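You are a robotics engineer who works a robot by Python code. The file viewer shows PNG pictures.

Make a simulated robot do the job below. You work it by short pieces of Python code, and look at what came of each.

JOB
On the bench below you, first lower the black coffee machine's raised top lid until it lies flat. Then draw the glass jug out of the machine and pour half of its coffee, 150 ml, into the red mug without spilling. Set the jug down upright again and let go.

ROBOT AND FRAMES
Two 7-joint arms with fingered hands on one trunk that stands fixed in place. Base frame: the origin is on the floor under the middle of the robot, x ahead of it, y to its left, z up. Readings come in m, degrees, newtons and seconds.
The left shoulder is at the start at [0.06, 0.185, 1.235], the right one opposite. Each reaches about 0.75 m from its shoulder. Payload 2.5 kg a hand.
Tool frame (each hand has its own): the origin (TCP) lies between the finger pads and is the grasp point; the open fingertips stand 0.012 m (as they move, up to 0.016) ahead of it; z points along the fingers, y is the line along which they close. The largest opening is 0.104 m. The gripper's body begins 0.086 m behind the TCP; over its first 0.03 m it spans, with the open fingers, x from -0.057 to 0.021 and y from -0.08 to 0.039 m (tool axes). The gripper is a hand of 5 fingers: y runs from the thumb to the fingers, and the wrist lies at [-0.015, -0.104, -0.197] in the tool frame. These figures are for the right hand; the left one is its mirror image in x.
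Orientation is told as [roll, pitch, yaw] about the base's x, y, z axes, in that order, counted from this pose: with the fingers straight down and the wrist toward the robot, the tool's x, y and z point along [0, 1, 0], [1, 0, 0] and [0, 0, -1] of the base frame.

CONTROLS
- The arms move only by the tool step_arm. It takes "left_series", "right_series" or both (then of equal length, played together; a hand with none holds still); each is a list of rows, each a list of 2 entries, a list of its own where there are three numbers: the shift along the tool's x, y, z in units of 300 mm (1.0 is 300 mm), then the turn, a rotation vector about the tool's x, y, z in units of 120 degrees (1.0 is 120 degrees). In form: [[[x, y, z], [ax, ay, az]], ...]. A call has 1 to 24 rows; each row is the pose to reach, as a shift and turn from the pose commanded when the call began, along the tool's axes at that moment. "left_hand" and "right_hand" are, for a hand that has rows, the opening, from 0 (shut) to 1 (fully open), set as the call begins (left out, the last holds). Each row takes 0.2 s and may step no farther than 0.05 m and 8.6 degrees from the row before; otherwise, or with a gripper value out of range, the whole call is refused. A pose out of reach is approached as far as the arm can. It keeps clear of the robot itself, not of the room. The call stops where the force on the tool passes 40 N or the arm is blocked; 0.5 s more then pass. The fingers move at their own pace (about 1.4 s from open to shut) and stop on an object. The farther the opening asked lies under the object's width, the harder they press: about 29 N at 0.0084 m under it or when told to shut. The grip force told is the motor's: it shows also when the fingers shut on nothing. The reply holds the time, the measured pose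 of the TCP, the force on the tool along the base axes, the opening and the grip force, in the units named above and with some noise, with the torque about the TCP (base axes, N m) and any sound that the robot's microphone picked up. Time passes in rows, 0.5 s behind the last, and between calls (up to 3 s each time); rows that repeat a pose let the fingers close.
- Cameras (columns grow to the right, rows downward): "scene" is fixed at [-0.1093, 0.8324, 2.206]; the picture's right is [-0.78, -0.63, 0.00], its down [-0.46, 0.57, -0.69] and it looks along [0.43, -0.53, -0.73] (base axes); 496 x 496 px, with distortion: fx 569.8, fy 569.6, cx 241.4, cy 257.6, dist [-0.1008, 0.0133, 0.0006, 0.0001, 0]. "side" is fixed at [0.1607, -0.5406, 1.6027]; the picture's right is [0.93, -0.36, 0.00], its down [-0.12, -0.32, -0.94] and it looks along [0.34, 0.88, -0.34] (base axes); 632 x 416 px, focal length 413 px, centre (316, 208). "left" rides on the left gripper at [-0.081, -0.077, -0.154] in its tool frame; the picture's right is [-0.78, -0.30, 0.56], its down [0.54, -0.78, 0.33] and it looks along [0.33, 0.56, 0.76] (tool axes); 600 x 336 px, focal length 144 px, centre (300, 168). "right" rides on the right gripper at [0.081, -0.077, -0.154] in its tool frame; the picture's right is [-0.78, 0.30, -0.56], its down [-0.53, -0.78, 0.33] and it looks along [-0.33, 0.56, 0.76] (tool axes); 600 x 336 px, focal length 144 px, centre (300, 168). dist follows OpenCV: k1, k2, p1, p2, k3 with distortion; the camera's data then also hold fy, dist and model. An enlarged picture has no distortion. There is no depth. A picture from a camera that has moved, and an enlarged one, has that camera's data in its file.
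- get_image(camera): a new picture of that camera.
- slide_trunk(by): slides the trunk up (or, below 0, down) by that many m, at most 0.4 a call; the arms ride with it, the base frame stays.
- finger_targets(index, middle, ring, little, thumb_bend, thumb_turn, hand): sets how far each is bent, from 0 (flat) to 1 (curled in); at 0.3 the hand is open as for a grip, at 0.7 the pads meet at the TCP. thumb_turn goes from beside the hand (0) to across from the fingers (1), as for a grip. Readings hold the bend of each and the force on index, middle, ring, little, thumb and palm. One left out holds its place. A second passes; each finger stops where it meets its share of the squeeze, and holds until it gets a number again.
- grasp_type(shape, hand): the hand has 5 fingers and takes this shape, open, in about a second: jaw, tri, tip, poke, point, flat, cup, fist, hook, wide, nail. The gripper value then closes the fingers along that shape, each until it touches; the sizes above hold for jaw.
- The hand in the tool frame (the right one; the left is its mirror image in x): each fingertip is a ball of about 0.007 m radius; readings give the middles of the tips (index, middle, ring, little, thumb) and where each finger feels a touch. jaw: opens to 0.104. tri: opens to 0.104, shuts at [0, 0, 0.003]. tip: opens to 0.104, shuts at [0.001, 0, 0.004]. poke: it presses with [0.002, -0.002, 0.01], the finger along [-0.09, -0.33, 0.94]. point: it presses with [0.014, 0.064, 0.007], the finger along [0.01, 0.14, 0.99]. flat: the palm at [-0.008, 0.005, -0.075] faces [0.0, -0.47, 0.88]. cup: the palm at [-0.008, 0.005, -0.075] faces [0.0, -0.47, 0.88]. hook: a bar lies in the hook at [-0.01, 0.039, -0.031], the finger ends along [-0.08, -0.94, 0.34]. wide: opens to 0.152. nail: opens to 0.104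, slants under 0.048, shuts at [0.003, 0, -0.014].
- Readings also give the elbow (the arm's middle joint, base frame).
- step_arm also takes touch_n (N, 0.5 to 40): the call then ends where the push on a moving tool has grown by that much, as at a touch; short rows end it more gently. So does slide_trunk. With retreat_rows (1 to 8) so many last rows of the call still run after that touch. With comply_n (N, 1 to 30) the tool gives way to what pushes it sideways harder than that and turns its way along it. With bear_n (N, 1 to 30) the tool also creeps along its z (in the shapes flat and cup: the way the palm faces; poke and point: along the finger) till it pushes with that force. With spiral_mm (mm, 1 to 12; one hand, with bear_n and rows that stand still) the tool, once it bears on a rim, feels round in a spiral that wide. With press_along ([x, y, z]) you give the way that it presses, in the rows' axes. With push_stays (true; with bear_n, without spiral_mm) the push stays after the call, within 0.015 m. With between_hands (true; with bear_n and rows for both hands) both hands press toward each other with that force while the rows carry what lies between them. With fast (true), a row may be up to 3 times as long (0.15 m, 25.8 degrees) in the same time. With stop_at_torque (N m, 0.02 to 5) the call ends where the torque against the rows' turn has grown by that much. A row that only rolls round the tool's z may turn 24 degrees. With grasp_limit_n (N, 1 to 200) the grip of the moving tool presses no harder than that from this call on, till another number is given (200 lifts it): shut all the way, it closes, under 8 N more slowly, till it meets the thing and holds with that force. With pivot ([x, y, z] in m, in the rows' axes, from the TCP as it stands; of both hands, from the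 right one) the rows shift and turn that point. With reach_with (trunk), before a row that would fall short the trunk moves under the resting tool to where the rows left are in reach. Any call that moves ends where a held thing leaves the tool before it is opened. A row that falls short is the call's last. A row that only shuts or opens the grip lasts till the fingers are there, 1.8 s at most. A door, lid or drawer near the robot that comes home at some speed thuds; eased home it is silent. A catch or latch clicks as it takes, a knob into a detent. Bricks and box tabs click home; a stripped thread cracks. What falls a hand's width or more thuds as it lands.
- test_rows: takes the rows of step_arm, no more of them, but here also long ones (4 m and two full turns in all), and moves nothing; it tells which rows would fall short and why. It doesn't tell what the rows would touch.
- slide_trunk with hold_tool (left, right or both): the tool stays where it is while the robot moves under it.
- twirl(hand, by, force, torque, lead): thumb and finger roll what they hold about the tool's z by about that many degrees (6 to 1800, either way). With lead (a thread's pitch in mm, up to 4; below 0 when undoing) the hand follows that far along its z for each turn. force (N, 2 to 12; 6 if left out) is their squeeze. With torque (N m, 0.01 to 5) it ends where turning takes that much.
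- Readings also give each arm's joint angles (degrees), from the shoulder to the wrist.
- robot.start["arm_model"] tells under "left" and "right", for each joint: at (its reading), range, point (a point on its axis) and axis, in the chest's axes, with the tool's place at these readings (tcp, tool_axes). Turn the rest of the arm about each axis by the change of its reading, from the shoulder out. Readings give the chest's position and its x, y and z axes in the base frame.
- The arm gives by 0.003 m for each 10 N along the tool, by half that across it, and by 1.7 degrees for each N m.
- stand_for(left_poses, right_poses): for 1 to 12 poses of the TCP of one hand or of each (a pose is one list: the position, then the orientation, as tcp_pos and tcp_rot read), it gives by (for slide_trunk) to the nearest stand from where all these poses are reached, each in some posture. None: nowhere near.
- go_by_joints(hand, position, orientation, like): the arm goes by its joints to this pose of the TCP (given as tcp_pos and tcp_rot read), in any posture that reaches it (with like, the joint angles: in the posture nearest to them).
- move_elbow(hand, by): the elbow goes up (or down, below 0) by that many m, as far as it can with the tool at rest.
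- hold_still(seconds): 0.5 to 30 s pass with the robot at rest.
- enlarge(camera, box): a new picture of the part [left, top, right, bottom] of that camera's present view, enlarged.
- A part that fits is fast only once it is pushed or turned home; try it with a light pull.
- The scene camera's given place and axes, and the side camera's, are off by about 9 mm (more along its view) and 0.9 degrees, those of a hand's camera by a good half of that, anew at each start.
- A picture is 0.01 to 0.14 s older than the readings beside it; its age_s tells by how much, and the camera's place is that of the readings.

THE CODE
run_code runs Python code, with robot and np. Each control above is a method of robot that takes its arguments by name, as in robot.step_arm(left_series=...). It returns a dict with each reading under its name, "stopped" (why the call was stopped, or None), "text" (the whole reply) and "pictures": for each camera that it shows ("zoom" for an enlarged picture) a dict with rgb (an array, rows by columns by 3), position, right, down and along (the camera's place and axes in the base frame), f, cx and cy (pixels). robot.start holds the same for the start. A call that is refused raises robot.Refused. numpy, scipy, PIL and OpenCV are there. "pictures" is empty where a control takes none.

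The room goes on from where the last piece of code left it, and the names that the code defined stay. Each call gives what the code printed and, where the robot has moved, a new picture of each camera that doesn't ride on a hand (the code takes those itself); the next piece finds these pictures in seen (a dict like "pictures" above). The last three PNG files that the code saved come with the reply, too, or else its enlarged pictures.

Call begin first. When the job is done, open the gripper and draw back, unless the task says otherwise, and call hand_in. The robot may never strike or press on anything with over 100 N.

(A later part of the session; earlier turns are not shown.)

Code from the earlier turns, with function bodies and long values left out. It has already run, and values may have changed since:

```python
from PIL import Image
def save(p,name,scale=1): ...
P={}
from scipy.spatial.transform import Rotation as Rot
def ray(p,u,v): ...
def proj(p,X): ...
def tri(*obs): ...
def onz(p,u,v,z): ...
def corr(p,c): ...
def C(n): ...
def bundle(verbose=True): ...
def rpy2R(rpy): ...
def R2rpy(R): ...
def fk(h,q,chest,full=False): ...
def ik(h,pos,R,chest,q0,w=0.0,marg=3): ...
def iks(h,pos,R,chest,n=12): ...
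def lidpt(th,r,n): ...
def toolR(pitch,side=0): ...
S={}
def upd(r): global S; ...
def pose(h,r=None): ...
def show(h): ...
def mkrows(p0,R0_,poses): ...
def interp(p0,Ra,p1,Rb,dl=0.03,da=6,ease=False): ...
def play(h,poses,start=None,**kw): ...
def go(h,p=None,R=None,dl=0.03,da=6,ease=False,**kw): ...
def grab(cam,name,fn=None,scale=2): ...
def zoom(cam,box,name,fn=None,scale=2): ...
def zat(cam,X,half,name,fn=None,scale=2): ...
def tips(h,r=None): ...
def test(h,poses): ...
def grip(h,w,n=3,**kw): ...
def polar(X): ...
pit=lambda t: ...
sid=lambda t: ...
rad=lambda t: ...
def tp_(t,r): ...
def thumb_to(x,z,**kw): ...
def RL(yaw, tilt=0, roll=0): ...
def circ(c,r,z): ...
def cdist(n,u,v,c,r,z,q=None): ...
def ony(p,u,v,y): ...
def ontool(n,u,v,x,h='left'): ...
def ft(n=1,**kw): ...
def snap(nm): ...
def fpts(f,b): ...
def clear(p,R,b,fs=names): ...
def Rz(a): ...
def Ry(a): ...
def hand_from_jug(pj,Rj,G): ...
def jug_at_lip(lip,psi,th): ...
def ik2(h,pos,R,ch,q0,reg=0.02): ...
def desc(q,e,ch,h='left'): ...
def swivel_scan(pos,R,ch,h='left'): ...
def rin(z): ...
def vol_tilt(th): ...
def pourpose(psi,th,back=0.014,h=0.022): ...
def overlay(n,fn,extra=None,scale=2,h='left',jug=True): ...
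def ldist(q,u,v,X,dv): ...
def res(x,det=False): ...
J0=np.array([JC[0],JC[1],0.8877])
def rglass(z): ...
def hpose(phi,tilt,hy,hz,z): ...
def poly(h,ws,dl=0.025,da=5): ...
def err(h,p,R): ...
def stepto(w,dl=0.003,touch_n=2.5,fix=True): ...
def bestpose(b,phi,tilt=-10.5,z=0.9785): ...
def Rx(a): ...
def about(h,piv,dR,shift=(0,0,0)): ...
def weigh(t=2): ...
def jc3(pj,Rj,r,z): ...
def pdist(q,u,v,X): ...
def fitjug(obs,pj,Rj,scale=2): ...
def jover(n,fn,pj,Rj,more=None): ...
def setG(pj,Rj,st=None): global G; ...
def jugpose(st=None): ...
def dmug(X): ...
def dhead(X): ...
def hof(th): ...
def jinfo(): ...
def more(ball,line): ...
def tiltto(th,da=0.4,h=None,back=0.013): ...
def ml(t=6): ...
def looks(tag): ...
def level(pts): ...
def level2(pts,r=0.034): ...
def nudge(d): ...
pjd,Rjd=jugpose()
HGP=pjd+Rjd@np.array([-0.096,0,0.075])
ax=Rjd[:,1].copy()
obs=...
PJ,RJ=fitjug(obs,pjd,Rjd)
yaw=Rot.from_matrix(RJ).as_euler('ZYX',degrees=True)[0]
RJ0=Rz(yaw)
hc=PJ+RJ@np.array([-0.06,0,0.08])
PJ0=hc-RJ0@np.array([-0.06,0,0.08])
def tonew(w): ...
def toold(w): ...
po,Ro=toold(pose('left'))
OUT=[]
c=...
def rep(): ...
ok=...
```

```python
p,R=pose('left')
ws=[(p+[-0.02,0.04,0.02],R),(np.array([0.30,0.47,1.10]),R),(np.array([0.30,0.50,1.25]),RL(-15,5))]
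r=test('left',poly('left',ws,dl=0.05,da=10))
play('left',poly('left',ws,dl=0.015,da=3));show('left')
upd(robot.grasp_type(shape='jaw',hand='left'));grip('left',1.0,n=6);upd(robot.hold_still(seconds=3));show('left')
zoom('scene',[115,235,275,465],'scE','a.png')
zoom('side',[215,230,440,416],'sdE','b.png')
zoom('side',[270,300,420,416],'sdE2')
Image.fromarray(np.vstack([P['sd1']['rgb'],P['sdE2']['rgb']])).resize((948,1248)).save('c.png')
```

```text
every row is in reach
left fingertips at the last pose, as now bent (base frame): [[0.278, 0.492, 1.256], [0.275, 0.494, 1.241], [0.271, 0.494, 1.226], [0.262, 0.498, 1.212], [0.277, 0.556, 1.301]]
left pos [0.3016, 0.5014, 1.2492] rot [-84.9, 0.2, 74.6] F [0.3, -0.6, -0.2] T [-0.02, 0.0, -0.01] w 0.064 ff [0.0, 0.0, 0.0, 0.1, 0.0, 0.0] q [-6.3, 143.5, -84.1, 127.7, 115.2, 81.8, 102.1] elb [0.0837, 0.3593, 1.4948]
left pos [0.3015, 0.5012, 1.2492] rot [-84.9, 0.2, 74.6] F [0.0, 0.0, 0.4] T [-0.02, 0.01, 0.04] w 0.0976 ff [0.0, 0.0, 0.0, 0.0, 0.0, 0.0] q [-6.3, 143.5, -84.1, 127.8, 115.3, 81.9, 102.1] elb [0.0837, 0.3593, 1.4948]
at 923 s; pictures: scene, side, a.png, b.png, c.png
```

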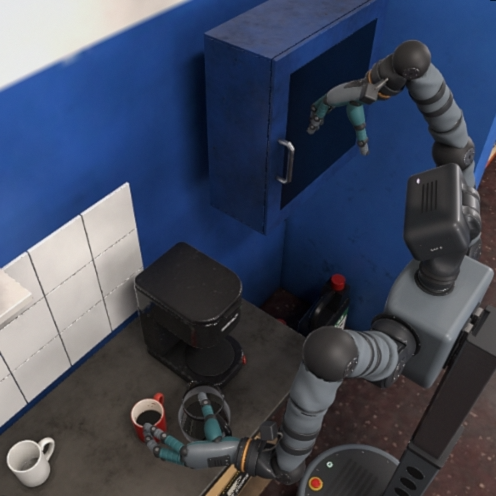

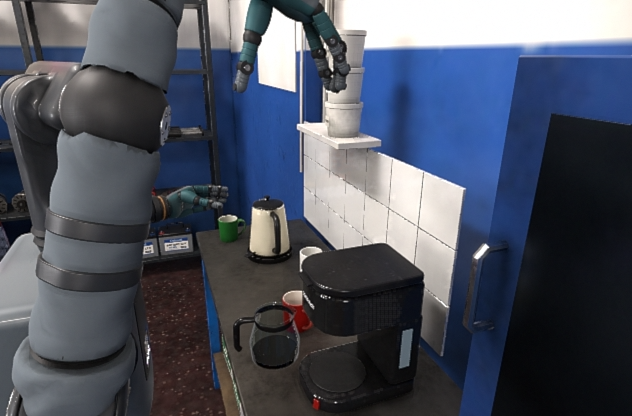

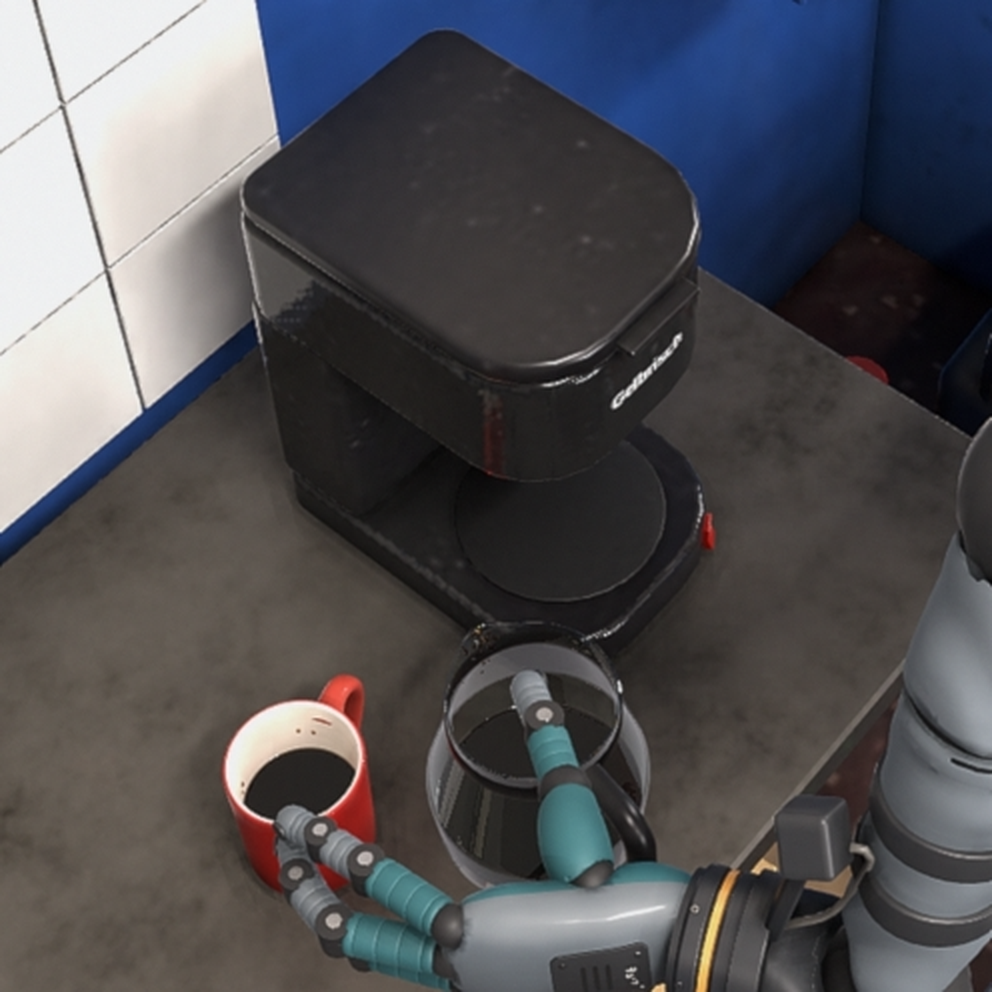

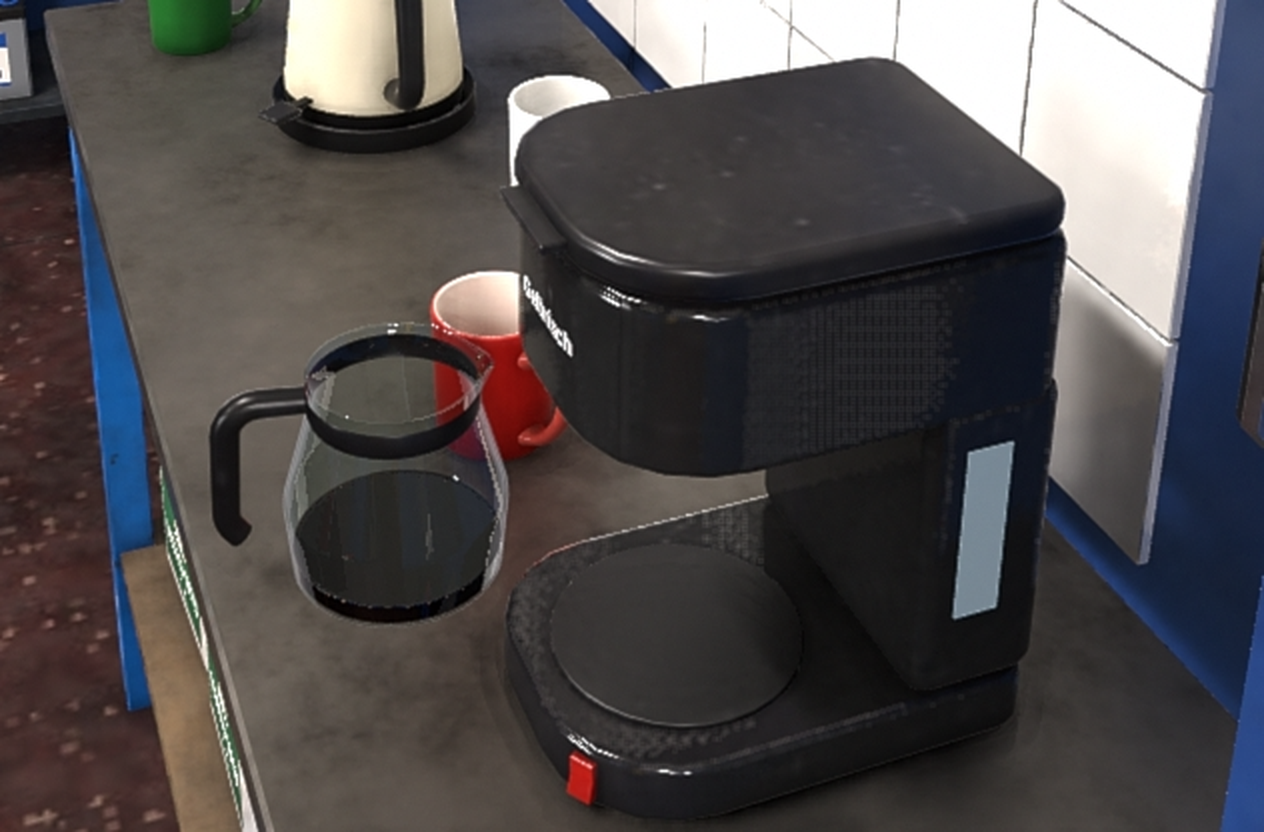

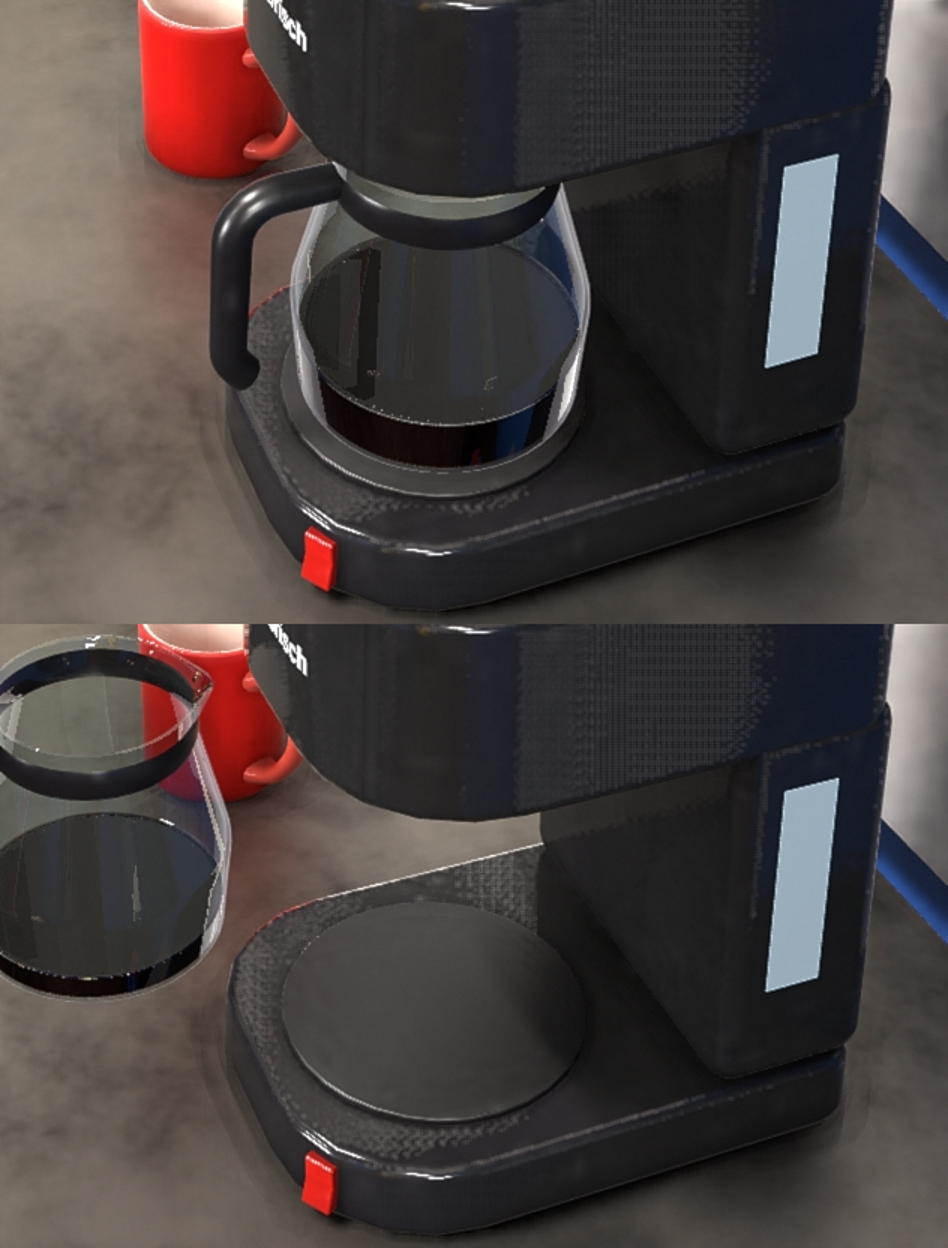

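Request:
hand_in()

```text
Handed in.
```

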